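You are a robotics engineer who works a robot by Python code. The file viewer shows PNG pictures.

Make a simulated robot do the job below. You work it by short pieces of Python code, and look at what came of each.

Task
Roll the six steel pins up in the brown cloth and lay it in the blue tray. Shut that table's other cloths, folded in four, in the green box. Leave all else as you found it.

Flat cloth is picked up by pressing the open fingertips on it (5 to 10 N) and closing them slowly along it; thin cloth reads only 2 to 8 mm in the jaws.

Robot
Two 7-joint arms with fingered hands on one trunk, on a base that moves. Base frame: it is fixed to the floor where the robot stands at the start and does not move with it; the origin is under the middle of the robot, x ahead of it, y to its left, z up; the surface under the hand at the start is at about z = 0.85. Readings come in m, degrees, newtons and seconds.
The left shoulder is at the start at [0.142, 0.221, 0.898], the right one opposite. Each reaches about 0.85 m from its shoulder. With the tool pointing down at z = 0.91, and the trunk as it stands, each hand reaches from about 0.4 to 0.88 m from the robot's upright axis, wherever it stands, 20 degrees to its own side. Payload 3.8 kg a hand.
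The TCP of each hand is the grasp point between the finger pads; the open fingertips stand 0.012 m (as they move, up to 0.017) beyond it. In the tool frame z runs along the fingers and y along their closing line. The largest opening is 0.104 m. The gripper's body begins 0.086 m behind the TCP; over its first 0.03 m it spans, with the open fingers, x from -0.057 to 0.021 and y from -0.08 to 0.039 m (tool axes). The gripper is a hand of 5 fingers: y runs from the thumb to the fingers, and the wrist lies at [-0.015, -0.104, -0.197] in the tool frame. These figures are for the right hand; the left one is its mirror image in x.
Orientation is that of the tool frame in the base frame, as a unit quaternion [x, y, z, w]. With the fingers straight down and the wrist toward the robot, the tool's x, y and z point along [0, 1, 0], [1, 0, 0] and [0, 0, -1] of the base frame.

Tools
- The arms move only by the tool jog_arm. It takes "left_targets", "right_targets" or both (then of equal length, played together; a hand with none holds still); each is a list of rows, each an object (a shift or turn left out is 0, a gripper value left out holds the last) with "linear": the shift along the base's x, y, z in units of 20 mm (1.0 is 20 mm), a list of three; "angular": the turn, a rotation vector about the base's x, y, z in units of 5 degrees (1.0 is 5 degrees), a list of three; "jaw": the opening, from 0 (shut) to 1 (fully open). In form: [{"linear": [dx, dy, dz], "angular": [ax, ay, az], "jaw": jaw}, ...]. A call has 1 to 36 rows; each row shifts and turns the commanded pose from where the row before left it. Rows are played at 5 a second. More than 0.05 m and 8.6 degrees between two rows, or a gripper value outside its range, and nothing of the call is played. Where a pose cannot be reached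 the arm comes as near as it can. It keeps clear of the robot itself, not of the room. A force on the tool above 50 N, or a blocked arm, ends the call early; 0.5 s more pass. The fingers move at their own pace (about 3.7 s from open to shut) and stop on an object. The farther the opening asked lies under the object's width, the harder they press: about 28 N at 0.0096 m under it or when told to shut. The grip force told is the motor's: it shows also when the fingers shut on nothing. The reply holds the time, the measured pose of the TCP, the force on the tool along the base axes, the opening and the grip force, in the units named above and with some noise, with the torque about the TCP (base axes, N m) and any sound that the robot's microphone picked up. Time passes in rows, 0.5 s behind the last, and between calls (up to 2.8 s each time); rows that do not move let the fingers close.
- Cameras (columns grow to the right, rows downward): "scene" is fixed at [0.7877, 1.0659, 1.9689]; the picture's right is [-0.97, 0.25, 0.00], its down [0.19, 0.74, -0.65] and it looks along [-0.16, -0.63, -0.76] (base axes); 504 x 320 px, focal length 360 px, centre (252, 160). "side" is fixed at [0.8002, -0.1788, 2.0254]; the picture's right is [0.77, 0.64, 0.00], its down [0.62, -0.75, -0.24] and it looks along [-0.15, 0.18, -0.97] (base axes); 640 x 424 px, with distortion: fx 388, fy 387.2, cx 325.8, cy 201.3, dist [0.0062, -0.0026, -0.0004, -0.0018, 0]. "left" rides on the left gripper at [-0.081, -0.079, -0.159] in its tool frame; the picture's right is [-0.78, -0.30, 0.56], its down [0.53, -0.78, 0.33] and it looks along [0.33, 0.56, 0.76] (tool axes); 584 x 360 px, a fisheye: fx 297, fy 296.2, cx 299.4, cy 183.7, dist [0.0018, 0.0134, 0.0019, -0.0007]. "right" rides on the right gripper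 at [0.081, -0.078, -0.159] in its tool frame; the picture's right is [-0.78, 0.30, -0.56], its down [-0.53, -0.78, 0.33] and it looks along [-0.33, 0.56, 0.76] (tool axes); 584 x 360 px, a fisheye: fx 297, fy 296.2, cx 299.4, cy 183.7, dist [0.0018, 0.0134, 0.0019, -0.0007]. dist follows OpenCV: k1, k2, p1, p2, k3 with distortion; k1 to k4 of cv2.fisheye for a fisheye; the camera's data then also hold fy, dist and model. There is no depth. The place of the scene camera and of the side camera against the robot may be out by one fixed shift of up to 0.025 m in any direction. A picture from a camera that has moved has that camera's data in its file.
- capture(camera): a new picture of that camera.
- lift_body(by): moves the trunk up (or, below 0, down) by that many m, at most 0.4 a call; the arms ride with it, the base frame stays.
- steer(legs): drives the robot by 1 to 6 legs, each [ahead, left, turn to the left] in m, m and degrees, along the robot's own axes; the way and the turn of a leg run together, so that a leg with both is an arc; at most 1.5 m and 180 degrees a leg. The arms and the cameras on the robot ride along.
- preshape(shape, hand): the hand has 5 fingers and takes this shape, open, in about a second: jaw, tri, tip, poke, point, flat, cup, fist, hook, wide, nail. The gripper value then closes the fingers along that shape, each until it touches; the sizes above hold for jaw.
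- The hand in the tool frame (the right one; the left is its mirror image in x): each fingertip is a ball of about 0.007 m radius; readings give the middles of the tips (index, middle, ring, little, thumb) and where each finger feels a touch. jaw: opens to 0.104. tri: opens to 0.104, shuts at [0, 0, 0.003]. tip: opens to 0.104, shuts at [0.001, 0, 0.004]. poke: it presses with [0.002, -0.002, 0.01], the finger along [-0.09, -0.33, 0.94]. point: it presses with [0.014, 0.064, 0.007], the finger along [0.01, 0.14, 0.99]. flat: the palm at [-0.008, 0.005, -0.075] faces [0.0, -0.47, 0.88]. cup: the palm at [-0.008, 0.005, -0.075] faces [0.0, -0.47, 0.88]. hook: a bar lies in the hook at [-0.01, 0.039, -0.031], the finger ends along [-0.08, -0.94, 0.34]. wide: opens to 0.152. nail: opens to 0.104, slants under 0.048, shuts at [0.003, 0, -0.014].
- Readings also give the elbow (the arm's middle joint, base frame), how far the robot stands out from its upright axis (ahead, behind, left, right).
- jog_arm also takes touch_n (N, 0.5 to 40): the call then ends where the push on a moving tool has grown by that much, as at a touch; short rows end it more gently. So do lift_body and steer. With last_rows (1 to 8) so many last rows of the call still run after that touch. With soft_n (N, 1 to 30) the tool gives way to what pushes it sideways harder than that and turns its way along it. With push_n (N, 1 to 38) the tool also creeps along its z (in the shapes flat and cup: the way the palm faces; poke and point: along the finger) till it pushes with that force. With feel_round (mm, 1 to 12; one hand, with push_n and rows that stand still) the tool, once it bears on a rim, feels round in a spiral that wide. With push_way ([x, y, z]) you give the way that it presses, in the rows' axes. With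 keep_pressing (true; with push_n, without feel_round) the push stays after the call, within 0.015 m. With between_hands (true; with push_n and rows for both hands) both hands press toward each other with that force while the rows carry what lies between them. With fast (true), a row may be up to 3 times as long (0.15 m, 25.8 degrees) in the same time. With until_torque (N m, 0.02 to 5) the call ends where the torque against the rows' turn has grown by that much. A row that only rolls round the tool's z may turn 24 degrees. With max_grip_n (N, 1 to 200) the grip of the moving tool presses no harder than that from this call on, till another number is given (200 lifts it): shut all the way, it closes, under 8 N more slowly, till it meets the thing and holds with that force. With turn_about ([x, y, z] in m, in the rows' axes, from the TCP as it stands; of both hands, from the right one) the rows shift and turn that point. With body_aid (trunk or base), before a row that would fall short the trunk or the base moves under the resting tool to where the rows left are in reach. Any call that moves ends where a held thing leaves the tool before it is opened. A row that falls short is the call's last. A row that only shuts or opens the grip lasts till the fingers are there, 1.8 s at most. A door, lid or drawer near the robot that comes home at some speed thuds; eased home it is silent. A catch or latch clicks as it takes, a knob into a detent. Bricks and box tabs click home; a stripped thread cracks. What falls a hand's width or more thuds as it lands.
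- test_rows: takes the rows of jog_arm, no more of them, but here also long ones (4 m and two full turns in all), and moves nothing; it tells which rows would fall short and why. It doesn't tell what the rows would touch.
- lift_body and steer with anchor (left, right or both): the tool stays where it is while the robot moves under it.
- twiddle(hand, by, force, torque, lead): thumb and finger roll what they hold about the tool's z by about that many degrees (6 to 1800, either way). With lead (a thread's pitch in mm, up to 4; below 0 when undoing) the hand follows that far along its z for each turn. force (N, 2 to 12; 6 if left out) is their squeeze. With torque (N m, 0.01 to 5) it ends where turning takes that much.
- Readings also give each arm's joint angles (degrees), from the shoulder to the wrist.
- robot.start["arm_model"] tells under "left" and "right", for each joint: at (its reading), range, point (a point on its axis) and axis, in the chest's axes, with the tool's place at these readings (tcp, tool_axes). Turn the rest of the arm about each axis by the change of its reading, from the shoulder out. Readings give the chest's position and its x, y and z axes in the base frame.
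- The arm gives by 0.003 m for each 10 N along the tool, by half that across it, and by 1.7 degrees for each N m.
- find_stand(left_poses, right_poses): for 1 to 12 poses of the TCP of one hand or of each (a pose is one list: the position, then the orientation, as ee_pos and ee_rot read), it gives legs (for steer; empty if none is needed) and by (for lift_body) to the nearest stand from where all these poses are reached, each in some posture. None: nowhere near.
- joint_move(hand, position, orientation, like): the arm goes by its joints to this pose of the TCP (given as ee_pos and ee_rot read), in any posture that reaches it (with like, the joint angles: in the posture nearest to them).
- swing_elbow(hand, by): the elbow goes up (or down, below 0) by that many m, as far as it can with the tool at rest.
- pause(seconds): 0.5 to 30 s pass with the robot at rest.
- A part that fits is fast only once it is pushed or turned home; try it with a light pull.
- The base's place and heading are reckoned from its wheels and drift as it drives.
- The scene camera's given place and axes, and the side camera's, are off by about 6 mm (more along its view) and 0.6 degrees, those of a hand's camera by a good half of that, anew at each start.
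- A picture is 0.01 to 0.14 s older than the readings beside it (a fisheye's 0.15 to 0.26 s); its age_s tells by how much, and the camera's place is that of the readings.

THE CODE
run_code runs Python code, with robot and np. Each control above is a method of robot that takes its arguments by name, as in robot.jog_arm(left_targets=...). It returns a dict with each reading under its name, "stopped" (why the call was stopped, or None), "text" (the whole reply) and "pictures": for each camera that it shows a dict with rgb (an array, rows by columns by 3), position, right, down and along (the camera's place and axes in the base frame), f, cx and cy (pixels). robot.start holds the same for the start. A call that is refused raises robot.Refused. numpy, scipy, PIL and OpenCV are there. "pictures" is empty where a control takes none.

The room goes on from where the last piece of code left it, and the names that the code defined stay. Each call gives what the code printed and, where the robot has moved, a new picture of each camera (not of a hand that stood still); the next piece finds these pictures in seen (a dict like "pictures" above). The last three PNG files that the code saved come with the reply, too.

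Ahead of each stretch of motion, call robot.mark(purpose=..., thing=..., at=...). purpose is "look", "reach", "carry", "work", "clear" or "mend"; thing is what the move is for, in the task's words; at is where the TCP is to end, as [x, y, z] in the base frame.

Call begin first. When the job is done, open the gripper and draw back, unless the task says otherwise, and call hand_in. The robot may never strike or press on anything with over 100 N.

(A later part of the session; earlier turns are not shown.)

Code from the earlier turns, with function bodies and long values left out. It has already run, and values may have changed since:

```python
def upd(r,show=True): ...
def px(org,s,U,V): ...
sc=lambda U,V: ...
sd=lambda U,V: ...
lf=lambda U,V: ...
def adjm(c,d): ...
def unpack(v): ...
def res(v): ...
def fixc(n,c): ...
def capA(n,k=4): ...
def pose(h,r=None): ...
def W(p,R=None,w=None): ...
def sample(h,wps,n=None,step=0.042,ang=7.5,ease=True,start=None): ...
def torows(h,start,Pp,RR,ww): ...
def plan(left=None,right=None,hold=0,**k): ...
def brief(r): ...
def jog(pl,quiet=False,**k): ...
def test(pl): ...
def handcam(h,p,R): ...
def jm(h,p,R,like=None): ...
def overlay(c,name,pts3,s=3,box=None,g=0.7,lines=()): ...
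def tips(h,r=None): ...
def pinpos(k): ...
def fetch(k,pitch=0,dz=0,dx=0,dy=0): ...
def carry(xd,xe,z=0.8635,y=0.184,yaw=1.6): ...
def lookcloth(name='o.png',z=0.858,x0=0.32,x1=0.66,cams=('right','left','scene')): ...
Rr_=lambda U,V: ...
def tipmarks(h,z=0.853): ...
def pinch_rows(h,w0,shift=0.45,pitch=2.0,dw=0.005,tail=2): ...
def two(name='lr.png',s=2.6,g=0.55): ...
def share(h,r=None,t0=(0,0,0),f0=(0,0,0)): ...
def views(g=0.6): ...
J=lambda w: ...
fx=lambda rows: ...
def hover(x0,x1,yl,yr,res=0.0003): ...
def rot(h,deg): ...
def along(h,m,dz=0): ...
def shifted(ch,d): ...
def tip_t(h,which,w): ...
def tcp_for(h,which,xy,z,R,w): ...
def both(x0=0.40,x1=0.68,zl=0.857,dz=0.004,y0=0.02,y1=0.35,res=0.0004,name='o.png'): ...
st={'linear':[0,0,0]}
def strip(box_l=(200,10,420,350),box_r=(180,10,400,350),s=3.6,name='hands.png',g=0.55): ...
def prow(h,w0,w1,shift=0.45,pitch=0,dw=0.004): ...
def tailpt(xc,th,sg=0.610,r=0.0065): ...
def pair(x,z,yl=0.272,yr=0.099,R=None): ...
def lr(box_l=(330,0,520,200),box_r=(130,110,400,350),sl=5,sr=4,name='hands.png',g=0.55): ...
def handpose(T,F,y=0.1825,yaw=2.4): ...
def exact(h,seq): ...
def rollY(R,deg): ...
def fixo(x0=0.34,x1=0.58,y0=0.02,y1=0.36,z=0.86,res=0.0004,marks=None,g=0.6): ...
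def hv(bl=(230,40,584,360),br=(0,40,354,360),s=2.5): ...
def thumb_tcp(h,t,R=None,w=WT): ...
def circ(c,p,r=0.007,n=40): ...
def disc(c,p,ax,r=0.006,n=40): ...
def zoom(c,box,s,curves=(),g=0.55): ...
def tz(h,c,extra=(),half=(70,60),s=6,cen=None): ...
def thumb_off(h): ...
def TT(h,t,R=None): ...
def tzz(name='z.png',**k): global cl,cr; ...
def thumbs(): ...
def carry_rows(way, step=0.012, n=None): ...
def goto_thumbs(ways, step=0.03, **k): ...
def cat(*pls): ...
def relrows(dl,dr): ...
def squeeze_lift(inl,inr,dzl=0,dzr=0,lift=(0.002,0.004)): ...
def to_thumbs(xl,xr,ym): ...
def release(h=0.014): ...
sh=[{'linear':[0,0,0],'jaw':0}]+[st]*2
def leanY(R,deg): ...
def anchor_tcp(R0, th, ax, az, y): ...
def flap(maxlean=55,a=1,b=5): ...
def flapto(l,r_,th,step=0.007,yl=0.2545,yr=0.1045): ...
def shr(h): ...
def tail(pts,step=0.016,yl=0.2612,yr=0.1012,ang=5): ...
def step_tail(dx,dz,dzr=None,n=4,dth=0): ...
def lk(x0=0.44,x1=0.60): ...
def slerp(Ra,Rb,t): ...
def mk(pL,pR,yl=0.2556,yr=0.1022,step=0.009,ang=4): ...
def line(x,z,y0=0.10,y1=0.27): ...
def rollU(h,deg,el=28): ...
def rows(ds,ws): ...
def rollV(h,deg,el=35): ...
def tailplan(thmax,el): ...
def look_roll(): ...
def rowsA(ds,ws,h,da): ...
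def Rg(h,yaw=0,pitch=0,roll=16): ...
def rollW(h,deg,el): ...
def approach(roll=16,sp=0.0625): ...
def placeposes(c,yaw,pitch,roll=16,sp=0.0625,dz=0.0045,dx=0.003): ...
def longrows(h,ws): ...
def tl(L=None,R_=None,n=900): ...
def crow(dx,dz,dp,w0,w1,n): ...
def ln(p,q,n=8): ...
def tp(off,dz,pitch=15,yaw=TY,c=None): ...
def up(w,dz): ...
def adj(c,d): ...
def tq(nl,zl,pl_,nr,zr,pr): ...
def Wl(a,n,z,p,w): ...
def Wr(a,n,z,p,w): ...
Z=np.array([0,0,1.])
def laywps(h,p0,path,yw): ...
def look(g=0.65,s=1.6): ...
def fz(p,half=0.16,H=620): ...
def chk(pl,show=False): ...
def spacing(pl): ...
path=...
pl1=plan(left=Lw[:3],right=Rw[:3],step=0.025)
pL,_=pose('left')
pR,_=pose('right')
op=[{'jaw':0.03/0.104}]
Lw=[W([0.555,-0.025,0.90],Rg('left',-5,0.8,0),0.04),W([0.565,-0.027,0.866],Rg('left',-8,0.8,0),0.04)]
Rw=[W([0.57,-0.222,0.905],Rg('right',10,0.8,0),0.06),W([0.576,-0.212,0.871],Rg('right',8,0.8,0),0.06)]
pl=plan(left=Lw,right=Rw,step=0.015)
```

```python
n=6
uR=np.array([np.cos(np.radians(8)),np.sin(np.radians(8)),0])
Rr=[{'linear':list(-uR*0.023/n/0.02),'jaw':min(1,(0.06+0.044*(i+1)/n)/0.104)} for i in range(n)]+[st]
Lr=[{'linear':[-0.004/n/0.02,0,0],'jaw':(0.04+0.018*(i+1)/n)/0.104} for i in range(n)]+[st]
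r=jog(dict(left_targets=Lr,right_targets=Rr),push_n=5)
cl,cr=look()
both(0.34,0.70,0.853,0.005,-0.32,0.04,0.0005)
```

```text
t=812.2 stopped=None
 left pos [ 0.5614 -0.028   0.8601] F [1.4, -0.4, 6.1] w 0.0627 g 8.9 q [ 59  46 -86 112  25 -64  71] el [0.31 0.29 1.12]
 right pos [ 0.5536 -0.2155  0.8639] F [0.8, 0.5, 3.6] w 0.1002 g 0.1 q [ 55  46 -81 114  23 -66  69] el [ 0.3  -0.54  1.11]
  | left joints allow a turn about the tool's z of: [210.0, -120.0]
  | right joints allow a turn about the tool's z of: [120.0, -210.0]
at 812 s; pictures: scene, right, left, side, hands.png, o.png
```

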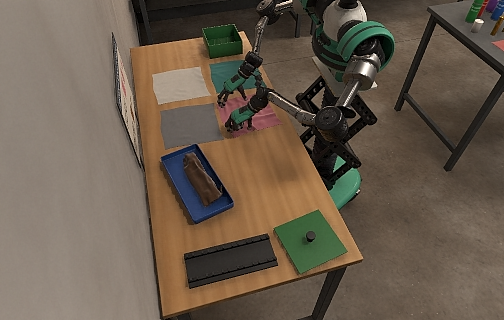

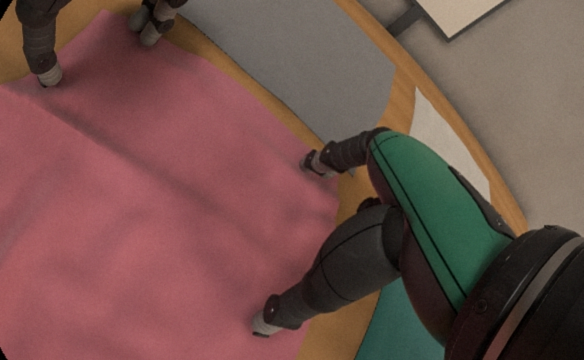

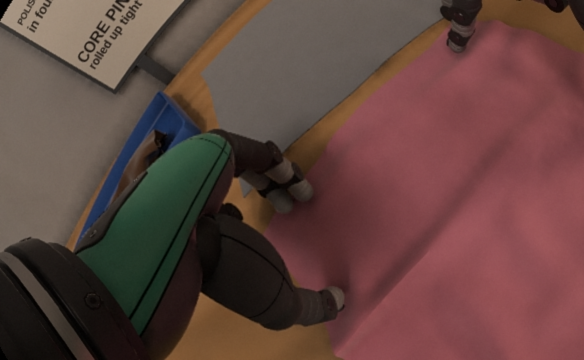

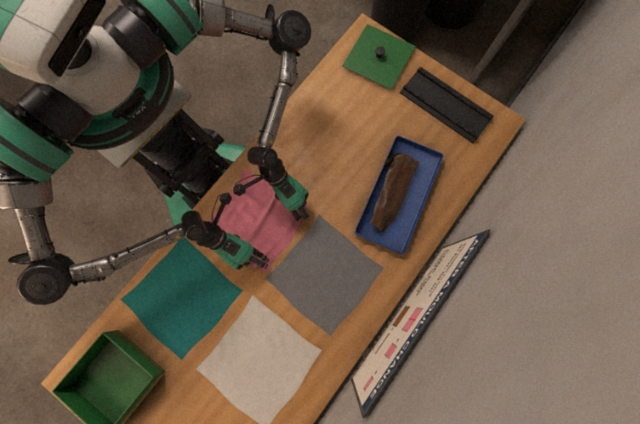

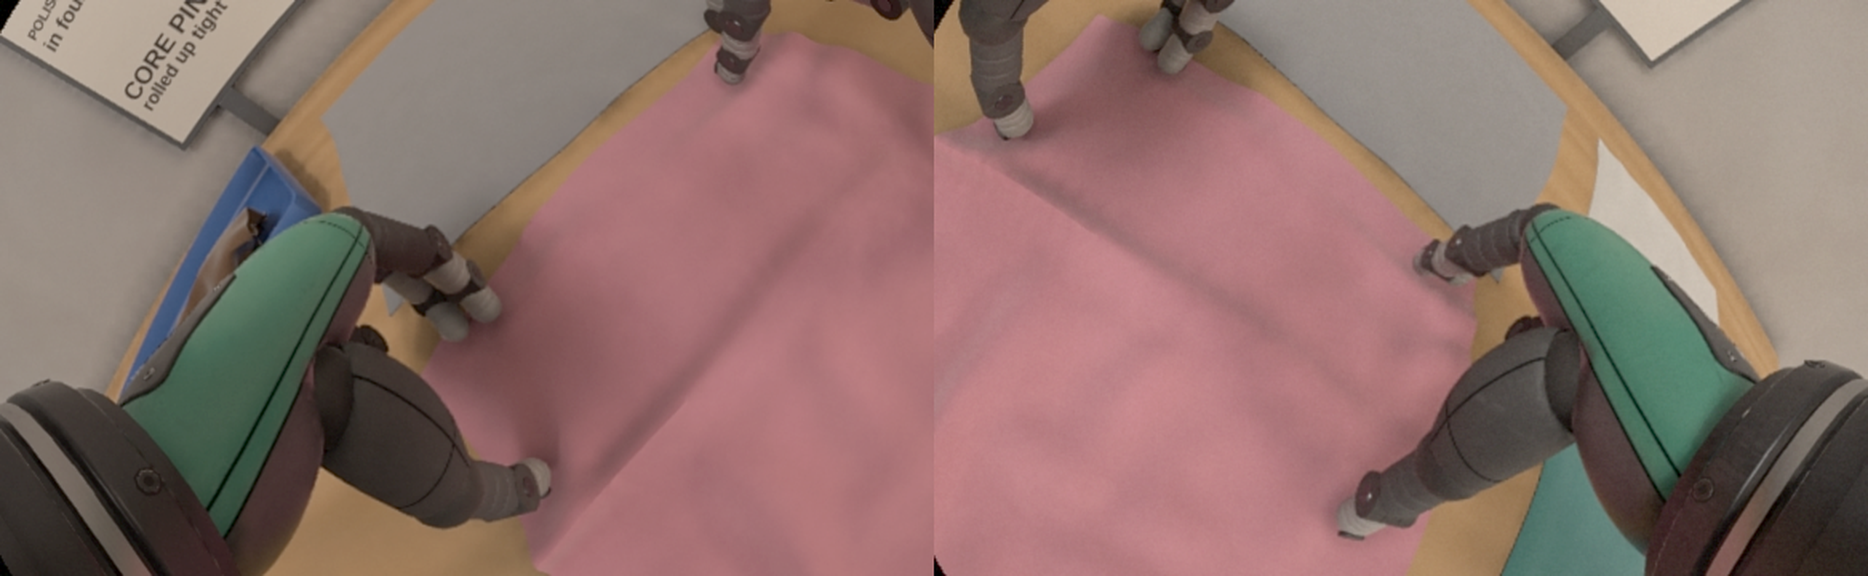

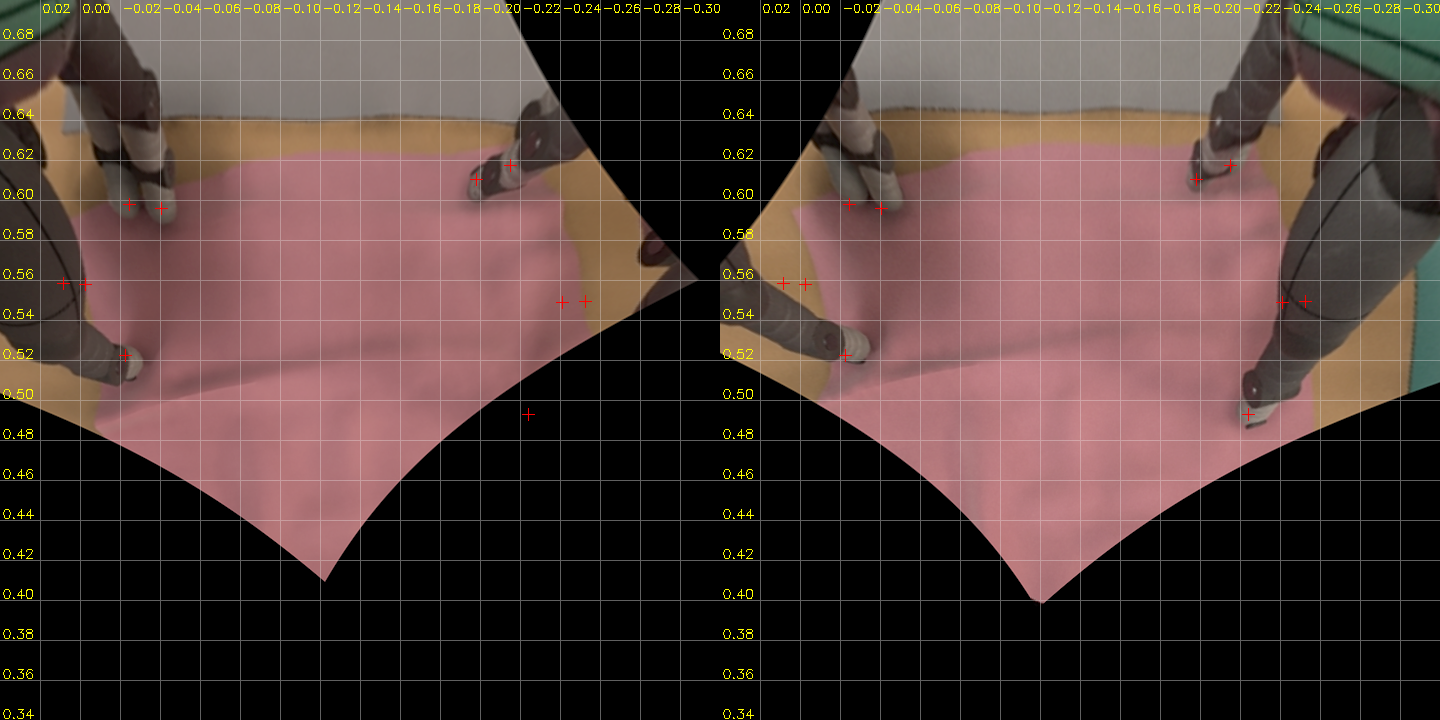

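```python
pL,_=pose('left'); pR,_=pose('right')
Lw=[W(pL+Z*0.018,Rg('left',-8,0.8,0),0.06),W([0.53,-0.026,0.90],Rg('left',-2,0.8,0),0.045),W([0.48,-0.028,0.905],Rg('left',5,0.8,0),0.035)]
Rw=[W(pR+Z*0.018,Rg('right',8,0.8,0),0.10),W([0.54,-0.23,0.905],Rg('right',9,0.8,0),0.06),W([0.505,-0.24,0.91],Rg('right',10,0.8,0),0.035)]
pl=plan(left=Lw,right=Rw,step=0.012,hold=3)
robot.mark(purpose='reach',thing='pink cloth',at=[0.48,-0.035,0.862])
if chk(pl):
    r=jog(pl)
    cl,cr=look()
    fixo(0.32,0.68,-0.32,0.04,0.852,0.0005)
    both(0.32,0.68,0.852,0.005,-0.32,0.04,0.0005)
```

```text
t=815.1 stopped=None
 left pos [ 0.4794 -0.0273  0.9023] F [0.4, -0.1, 0.0] w 0.0363 g 0.2 q [ 57  49 -85 131  20 -86  88] el [0.3  0.3  1.12]
 right pos [ 0.505  -0.2401  0.9075] F [0.2, 0.4, 0.2] w 0.0329 g 0.1 q [ 54  57 -78 129  27 -70  68] el [ 0.27 -0.57  1.14]
  | left_mean force: [0.31, -0.12, 0.06]
  | right_mean force: [0.18, 0.24, 0.25]
  | left joints allow a turn about the tool's z of: [250.0, -80.0]
  | right joints allow a turn about the tool's z of: [100.0, -230.0]
at 815 s; pictures: scene, right, left, side, hands.png, fo.png, o.png
```

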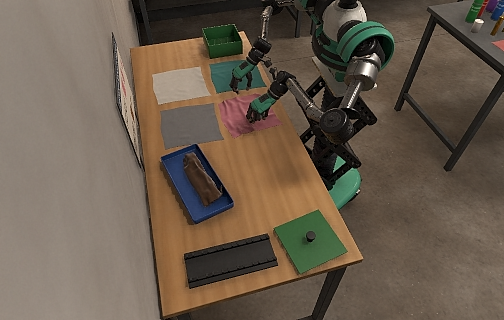

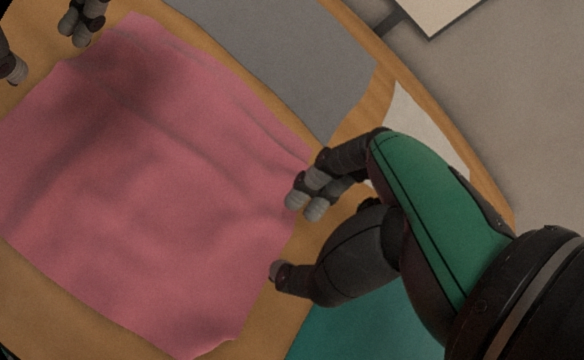

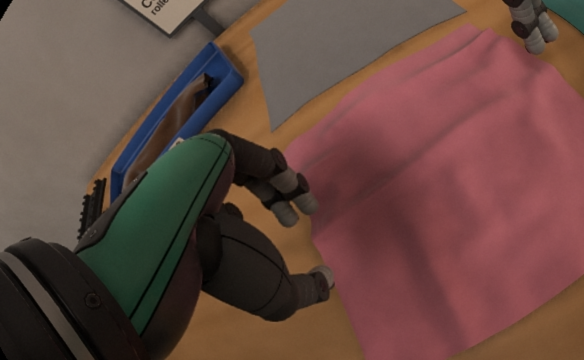

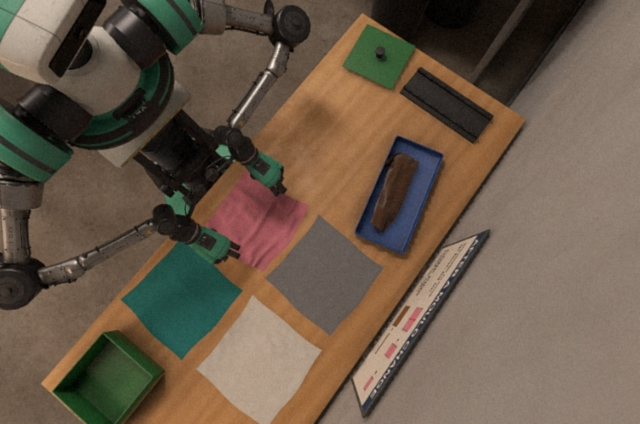

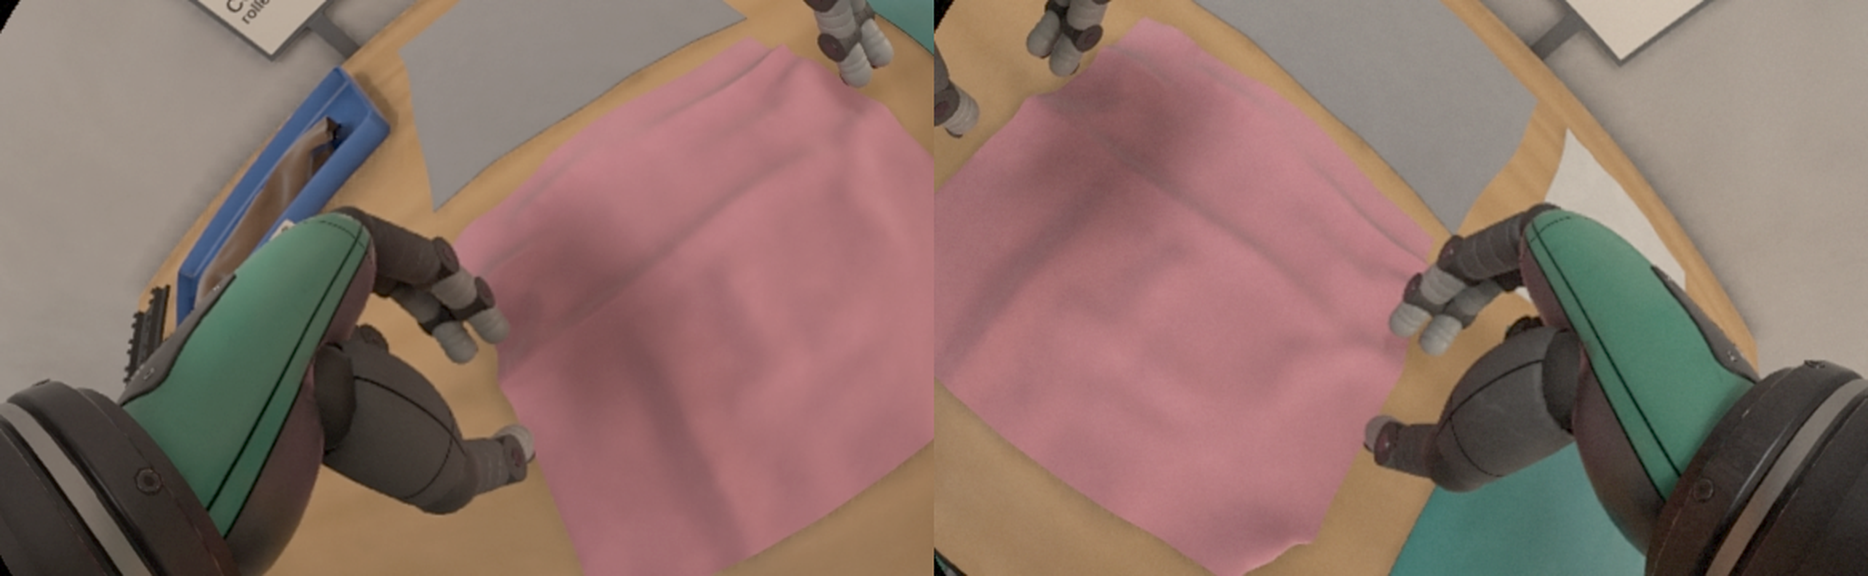

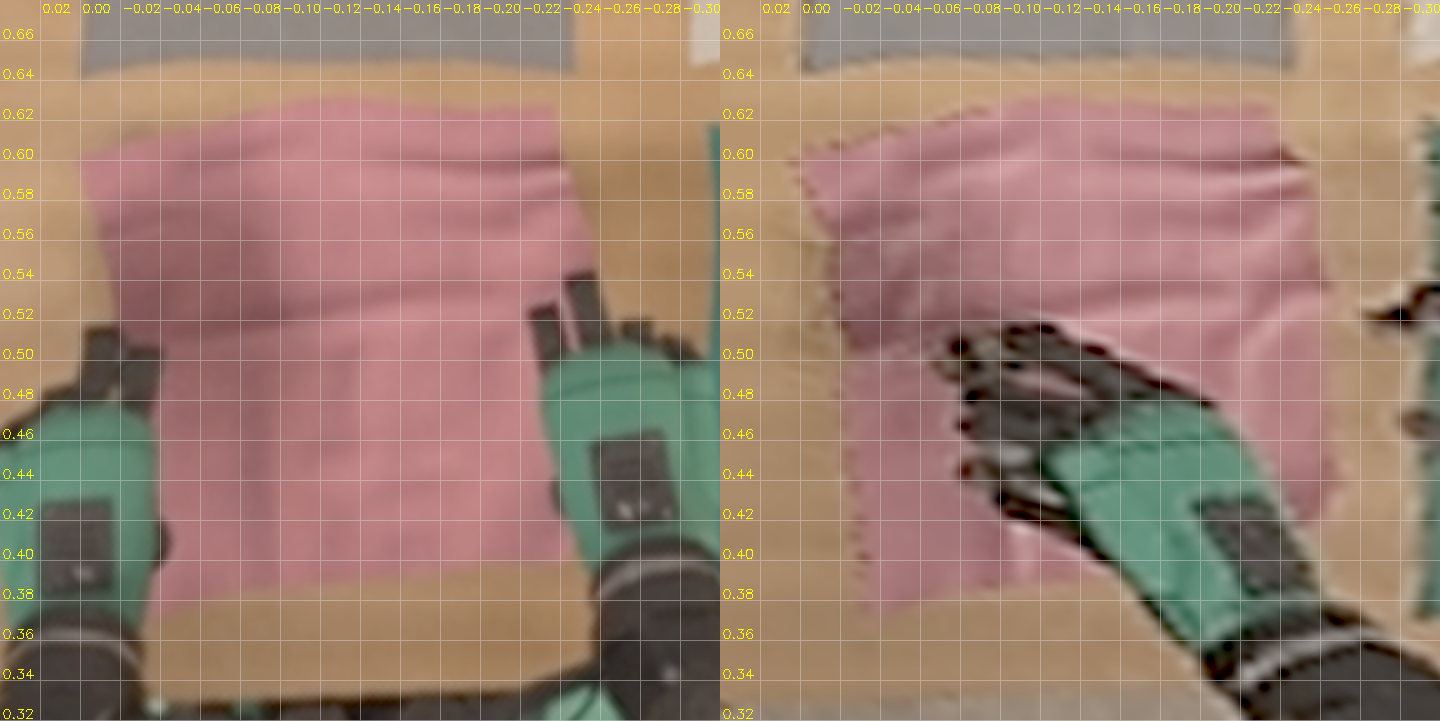

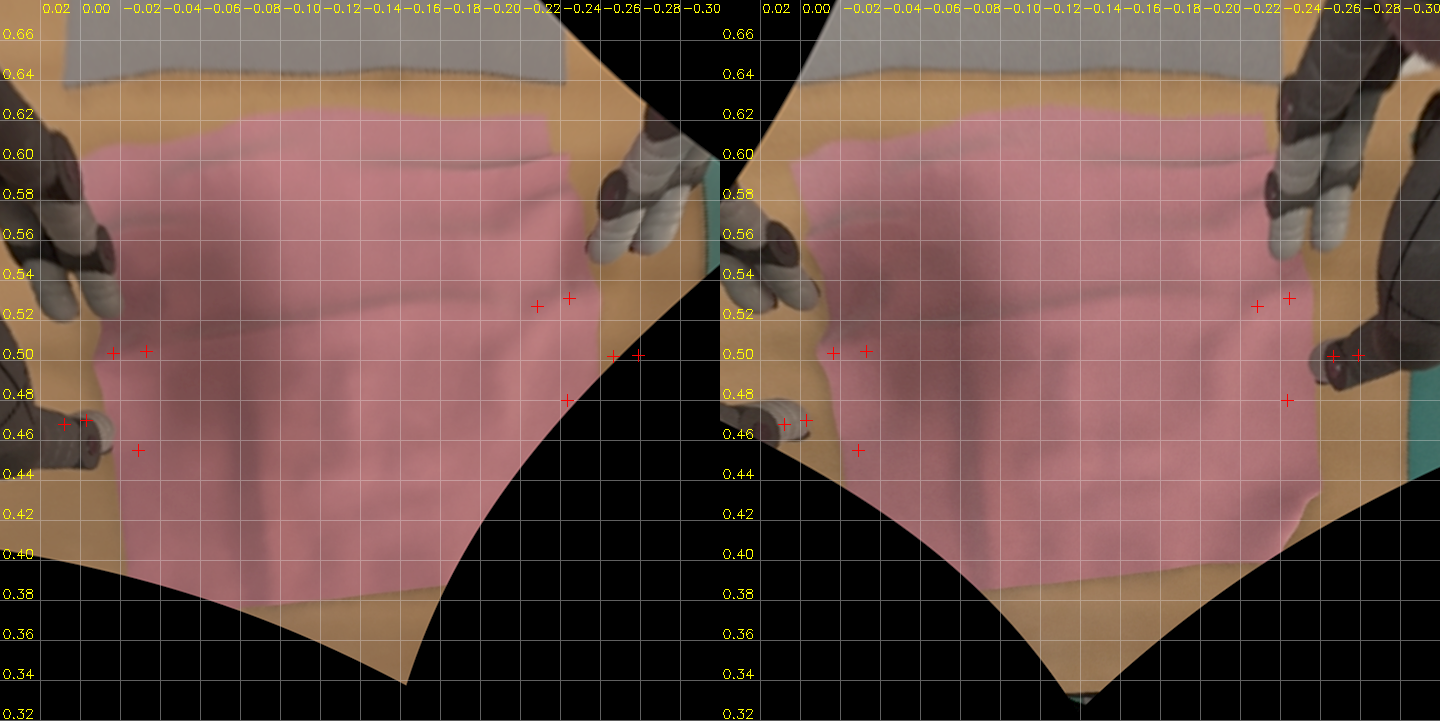

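```python
def pinch2(PL,PR,yl,yr,w0=0.035,name='cloth',zl=0.8635,zr=0.868,pt=0.8):
    pl=plan(left=[W([PL[0],PL[1],zl+0.012],Rg('left',yl,pt,0),w0),W([PL[0],PL[1],zl],Rg('left',yl,pt,0),w0)],
            right=[W([PR[0],PR[1],zr+0.012],Rg('right',yr,pt,0),w0),W([PR[0],PR[1],zr],Rg('right',yr,pt,0),w0)])
    if not chk(pl): return None
    robot.mark(purpose='reach',thing=name,at=[PL[0],PL[1],zl])
    r=jog(pl,quiet=True)
    r=jog(dict(left_targets=[st]*3,right_targets=[st]*3),push_n=9)
    robot.mark(purpose='work',thing=name,at=[PL[0],PL[1],zl])
    r=jog(dict(left_targets=prow('left',w0,0.016,shift=0,pitch=-0.7),right_targets=prow('right',w0,0.016,shift=0,pitch=-0.7)),push_n=9,quiet=True)
    r=jog(dict(left_targets=sh,right_targets=sh),push_n=5,max_grip_n=15)
    return r
r=pinch2((0.483,-0.032),(0.504,-0.238),4,8,name='pink cloth')
cl,cr=look()
fixo(0.32,0.68,-0.32,0.04,0.852,0.0005)
both(0.32,0.68,0.852,0.005,-0.32,0.04,0.0005)
```

```text
t=817.4 stopped=None
 left pos [ 0.4835 -0.0325  0.8601] F [0.0, 0.3, 11.5] w 0.0355 g 0.2 q [ 53  46 -87 125  15 -81  88] el [0.29 0.29 1.11]
 right pos [ 0.5041 -0.2379  0.8654] F [-0.3, -0.6, 11.1] w 0.0349 g 0.1 q [ 52  54 -82 124  20 -68  73] el [ 0.27 -0.56  1.12]
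  | left_mean force: [0.09, -0.08, 6.1]
  | right_mean force: [0.09, -0.25, 7.04]
  | left joints allow a turn about the tool's z of: [250.0, -90.0]
  | right joints allow a turn about the tool's z of: [100.0, -230.0]
t=822.1 stopped=None
 left pos [ 0.4834 -0.0317  0.8605] F [0.0, 0.3, 5.4] w 0.0000 g 14.9 q [ 53  46 -87 125  16 -82  88] el [0.29 0.29 1.11]
 right pos [ 0.5042 -0.2379  0.8639] F [1.3, 0.6, 4.1] w 0.0100 g 14.9 q [ 51  54 -82 124  20 -68  72] el [ 0.27 -0.56  1.12]
  | left_mean force: [-0.02, 0.22, 4.56]
  | right_mean force: [0.74, 0.41, 4.84]
  | left joints allow a turn about the tool's z of: [250.0, -90.0]
  | right joints allow a turn about the tool's z of: [110.0, -230.0]
at 822 s; pictures: scene, right, left, side, hands.png, fo.png, o.png
```

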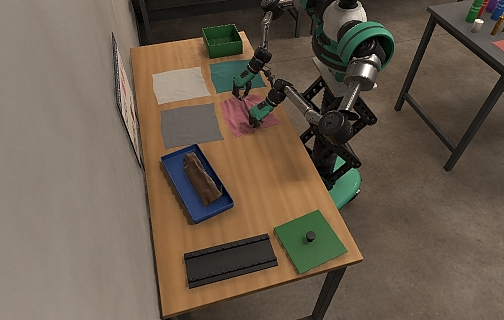

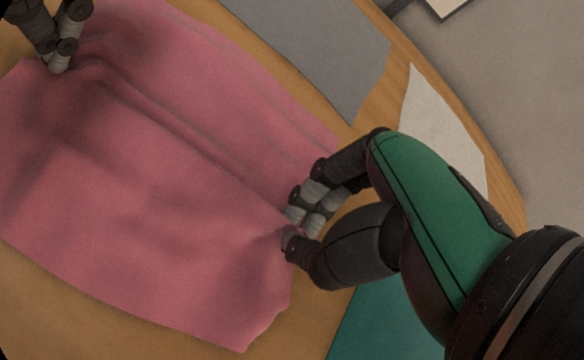

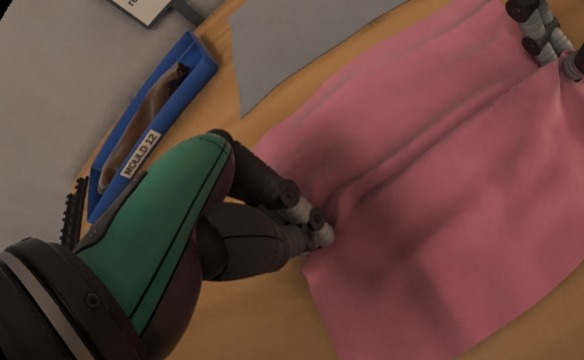

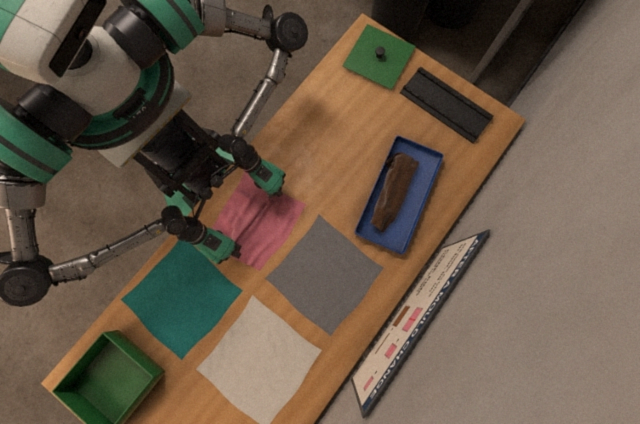

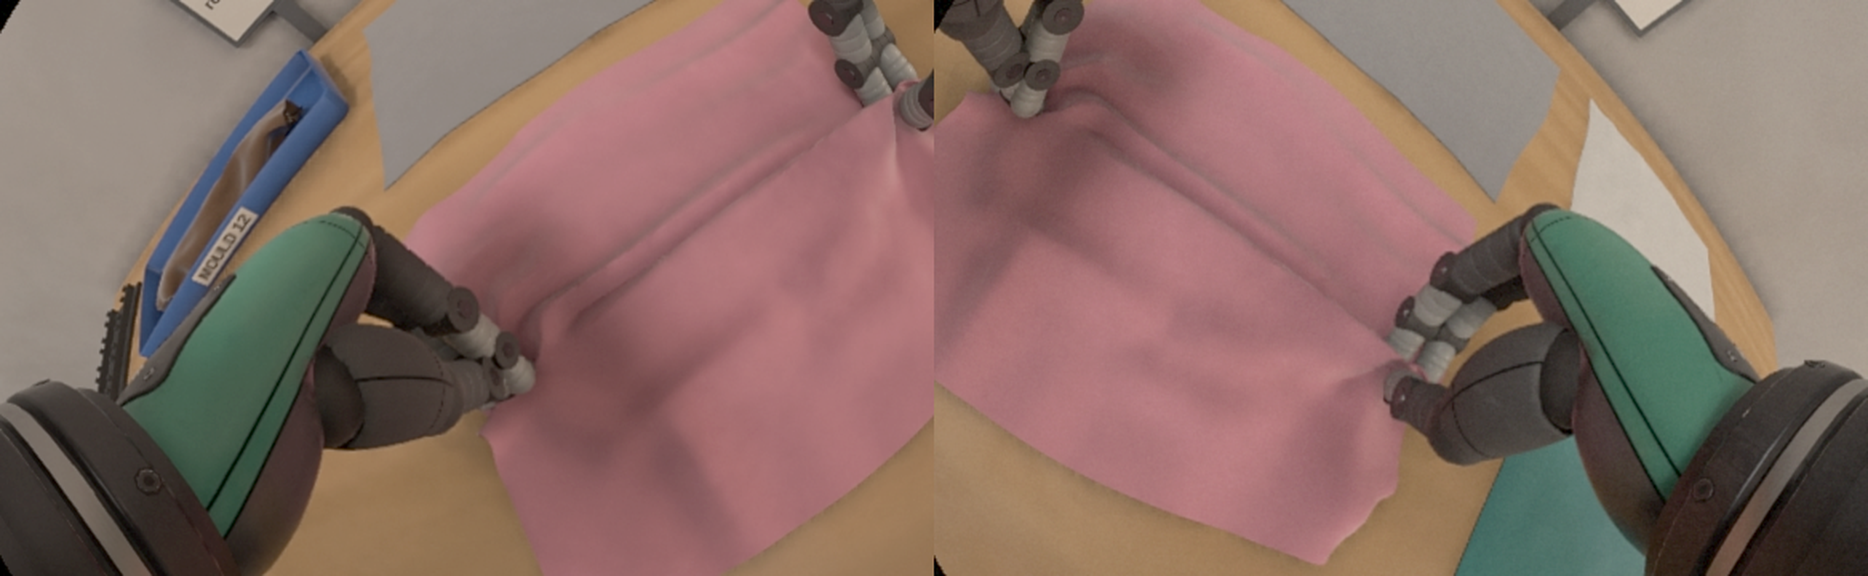

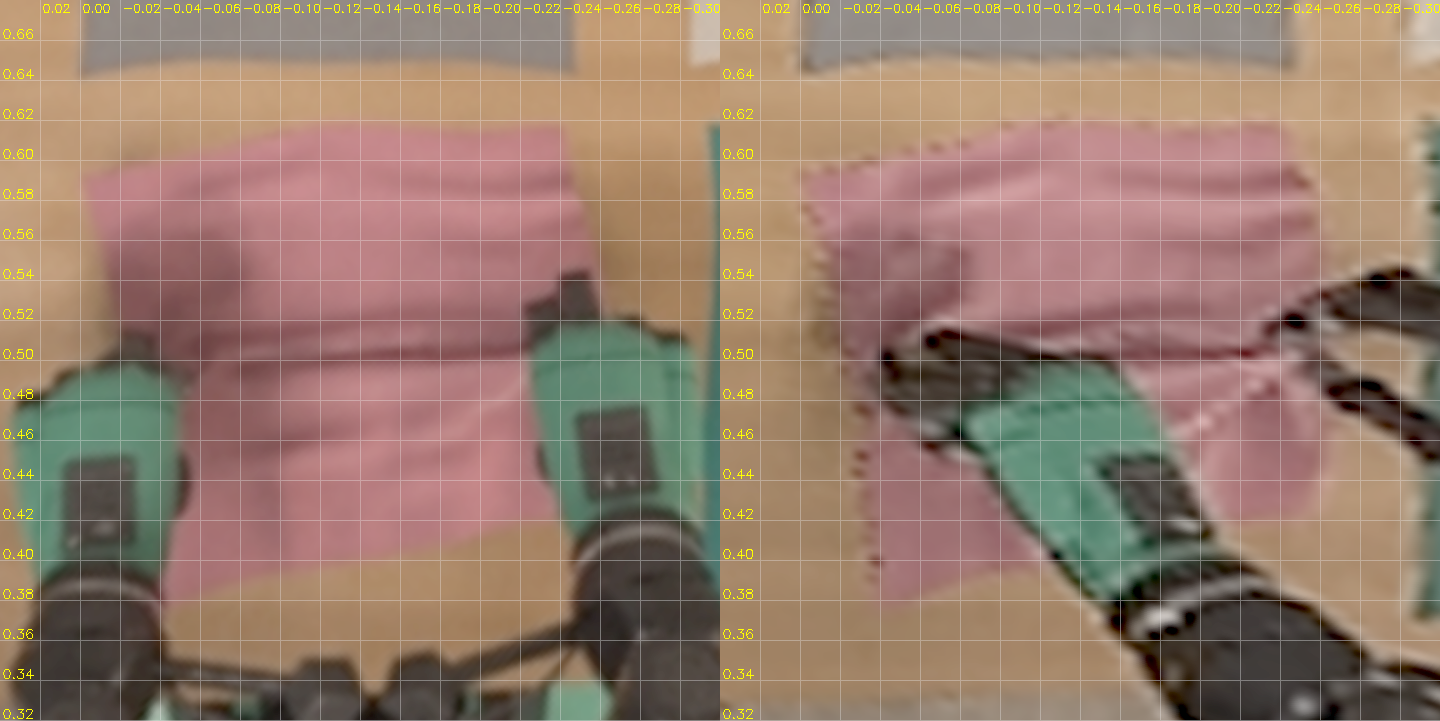

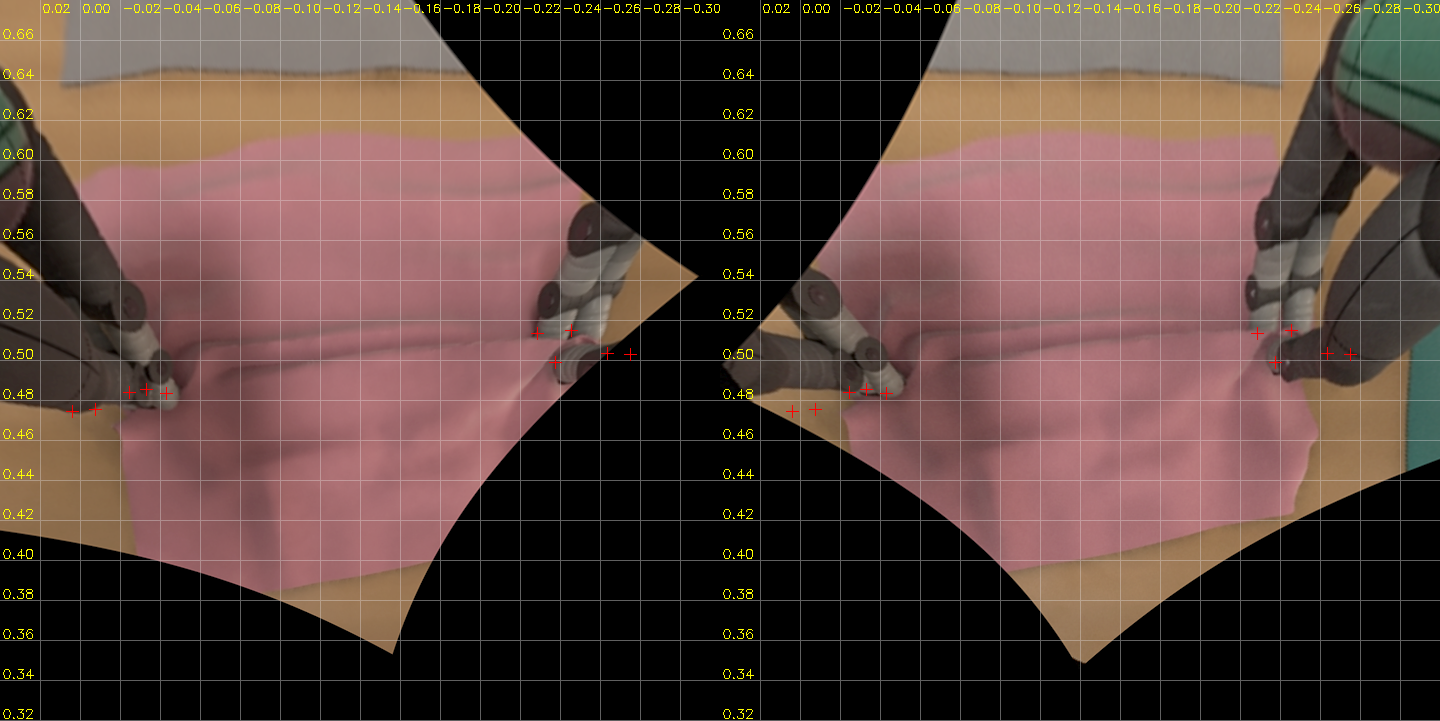

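```python
pL,_=pose('left'); pR,_=pose('right')
robot.mark(purpose='mend',thing='pink cloth',at=[0.495,-0.034,0.862])
r=jog(dict(left_targets=[{'linear':[0,0,0.35]},{'linear':[0,0,0.4],'jaw':0.042/0.104},st,st,st],right_targets=[{'linear':[0,0,0.25]},{'jaw':0.042/0.104},st,st,st]),quiet=True)
pl=plan(left=[W([0.492,-0.033,0.885],Rg('left',4,0.8,0),0.042)],right=[W([0.512,-0.238,0.889],Rg('right',8,0.8,0),0.042)],step=0.015)
r=jog(pl)
cl,cr=look()
fixo(0.32,0.68,-0.32,0.04,0.852,0.0005)
both(0.32,0.68,0.852,0.005,-0.32,0.04,0.0005)
```

```text
t=824.6 stopped=None
 left pos [ 0.4921 -0.034   0.8853] F [0.0, 0.3, 0.1] w 0.0415 g 0.0 q [ 55  46 -84 126  19 -84  86] el [0.3  0.29 1.11]
 right pos [ 0.5127 -0.2386  0.8892] F [0.2, 0.4, 0.0] w 0.0406 g 0.0 q [ 53  55 -80 126  24 -69  71] el [ 0.28 -0.57  1.13]
  | left joints allow a turn about the tool's z of: [250.0, -90.0]
  | right joints allow a turn about the tool's z of: [100.0, -230.0]
at 825 s; pictures: scene, right, left, side, hands.png, fo.png, o.png
```

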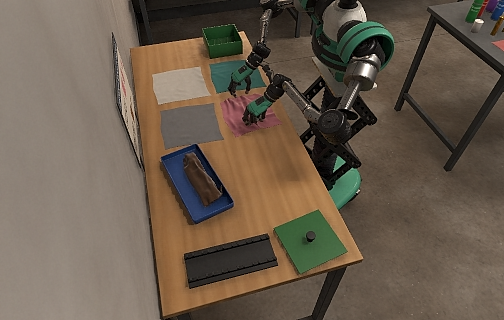

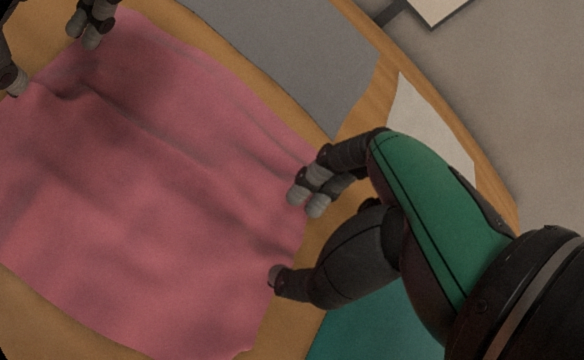

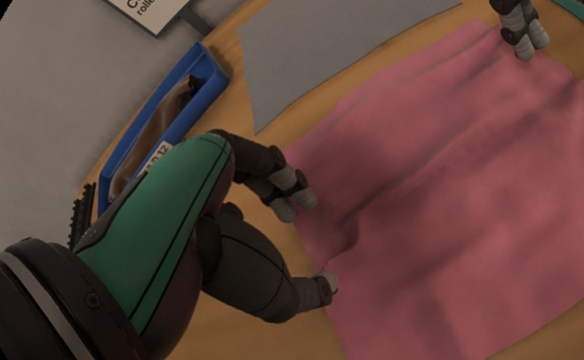

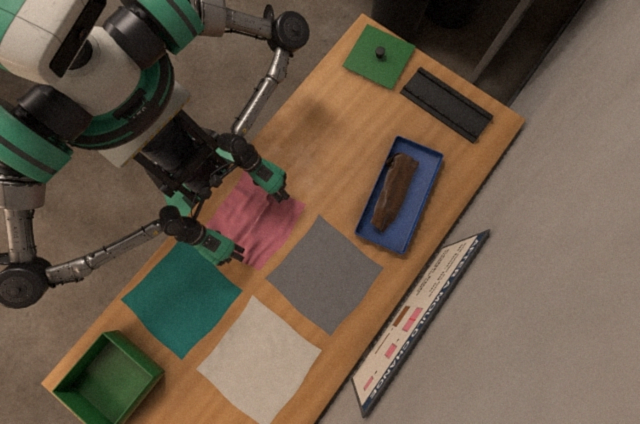

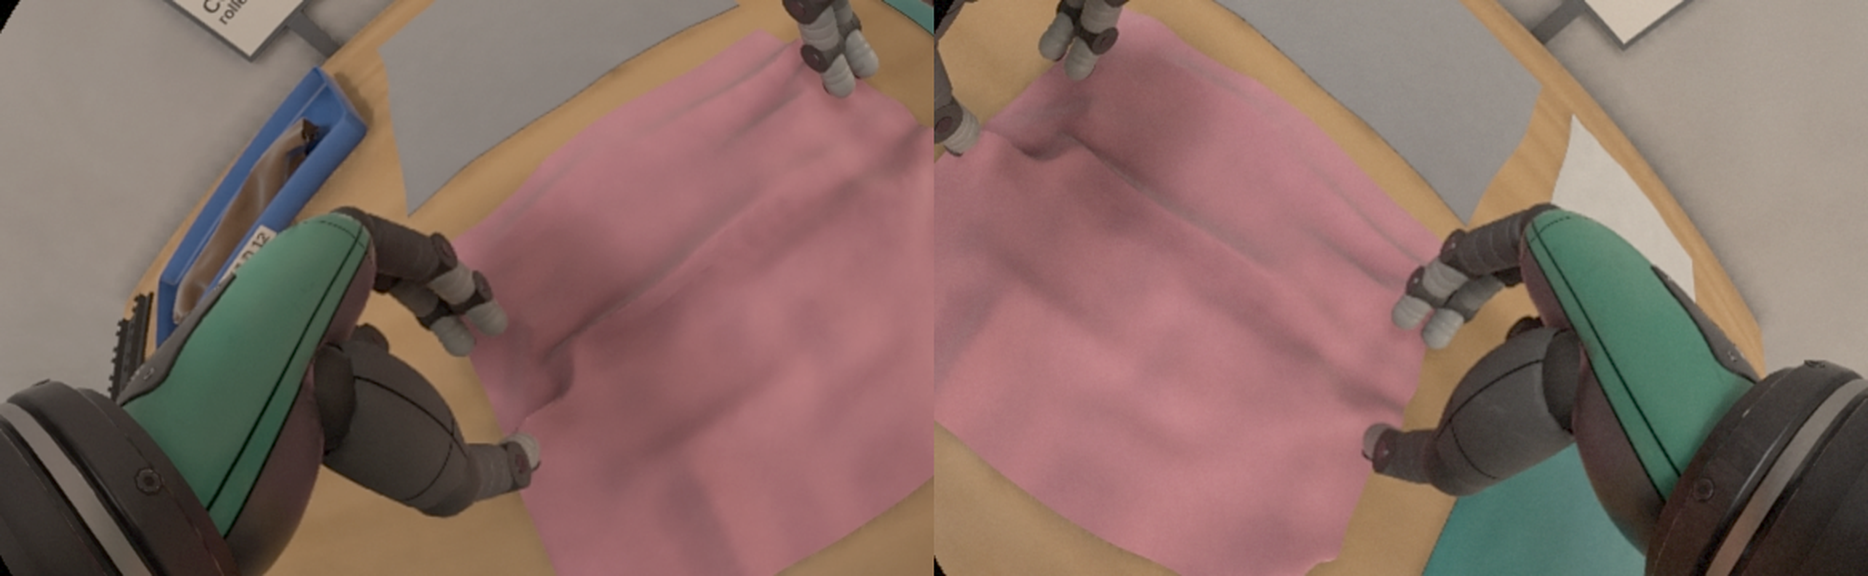

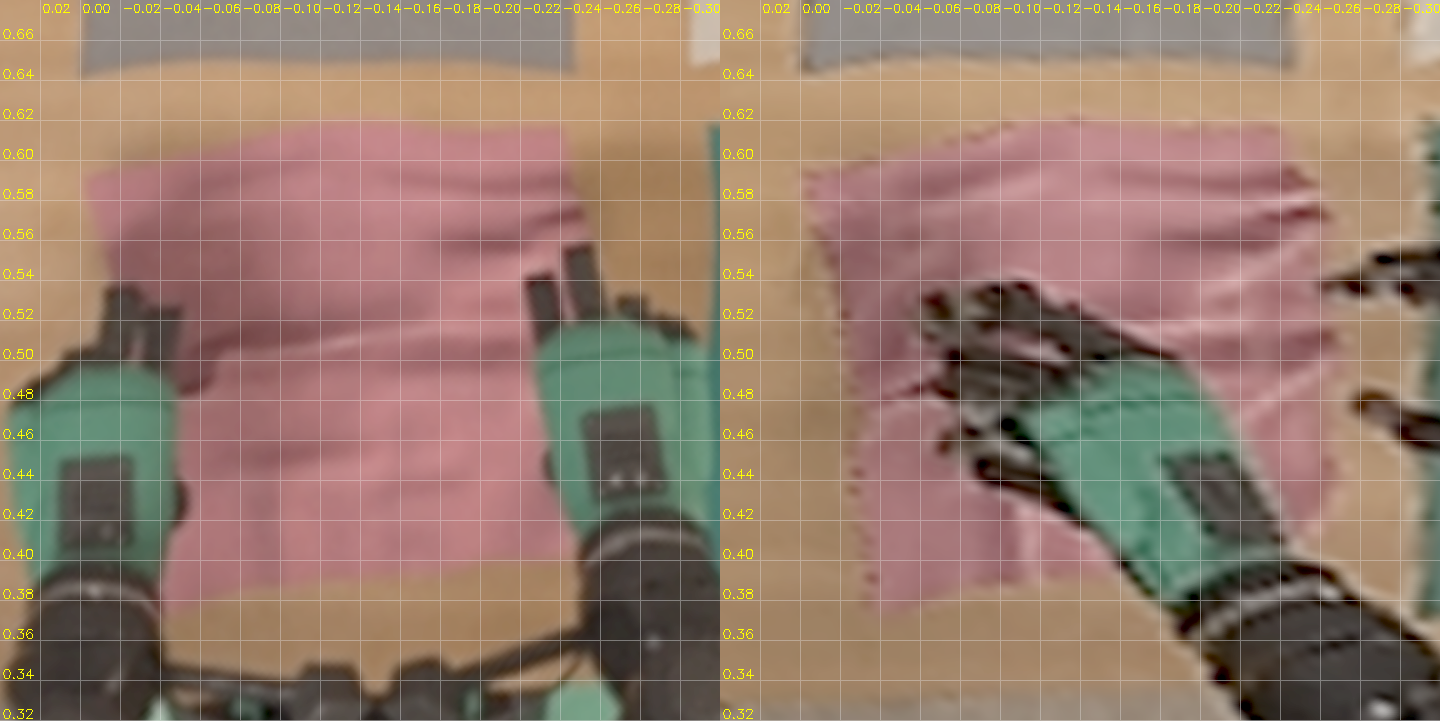

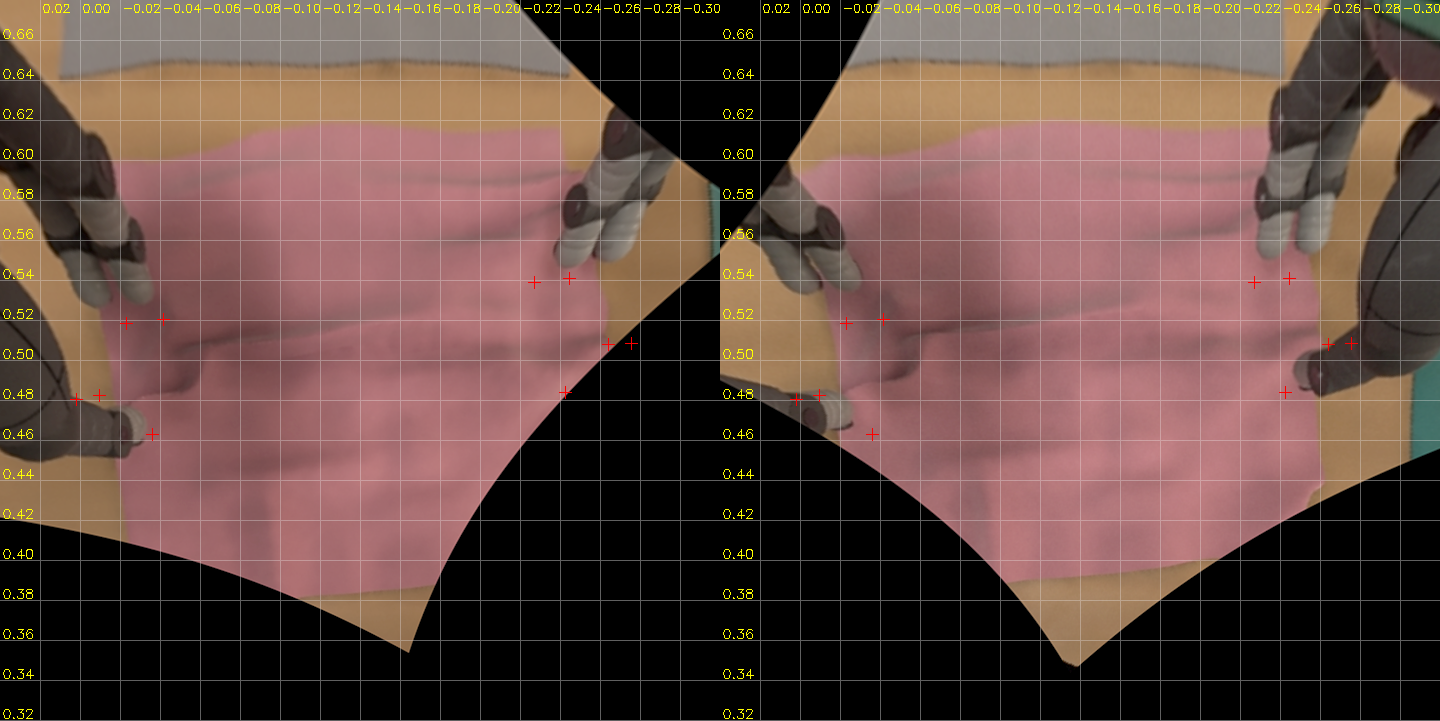

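```python
r=pinch2((0.490,-0.037),(0.514,-0.240),4,9,w0=0.042,name='pink cloth',pt=1.2)
cl,cr=look()
fixo(0.32,0.68,-0.32,0.04,0.852,0.0005)
both(0.32,0.68,0.852,0.005,-0.32,0.04,0.0005)
```

```text
t=826.9 stopped=None
 left pos [ 0.49   -0.0377  0.8601] F [-0.3, -0.2, 11.3] w 0.0433 g 0.0 q [ 52  45 -86 124  14 -82  88] el [0.3  0.28 1.1 ]
 right pos [ 0.5132 -0.2391  0.8654] F [0.0, 0.2, 9.8] w 0.0421 g 0.1 q [ 51  54 -81 123  20 -66  70] el [ 0.27 -0.56  1.12]
  | left_mean force: [-0.27, -0.17, 6.96]
  | right_mean force: [0.17, 0.19, 7.06]
  | left joints allow a turn about the tool's z of: [250.0, -90.0]
  | right joints allow a turn about the tool's z of: [110.0, -230.0]
t=831.8 stopped=None
 left pos [ 0.4911 -0.0366  0.8591] F [1.0, 0.7, 6.0] w 0.0065 g 15.1 q [ 52  45 -86 124  14 -81  88] el [0.29 0.29 1.1 ]
 right pos [ 0.5141 -0.2392  0.8643] F [1.2, 1.2, 4.5] w 0.0079 g 15.2 q [ 51  54 -81 123  21 -66  70] el [ 0.27 -0.56  1.12]
  | left_mean force: [1.18, -0.04, 5.66]
  | right_mean force: [1.2, 0.94, 5.33]
  | left joints allow a turn about the tool's z of: [250.0, -90.0]
  | right joints allow a turn about the tool's z of: [110.0, -220.0]
at 832 s; pictures: scene, right, left, side, hands.png, fo.png, o.png
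```

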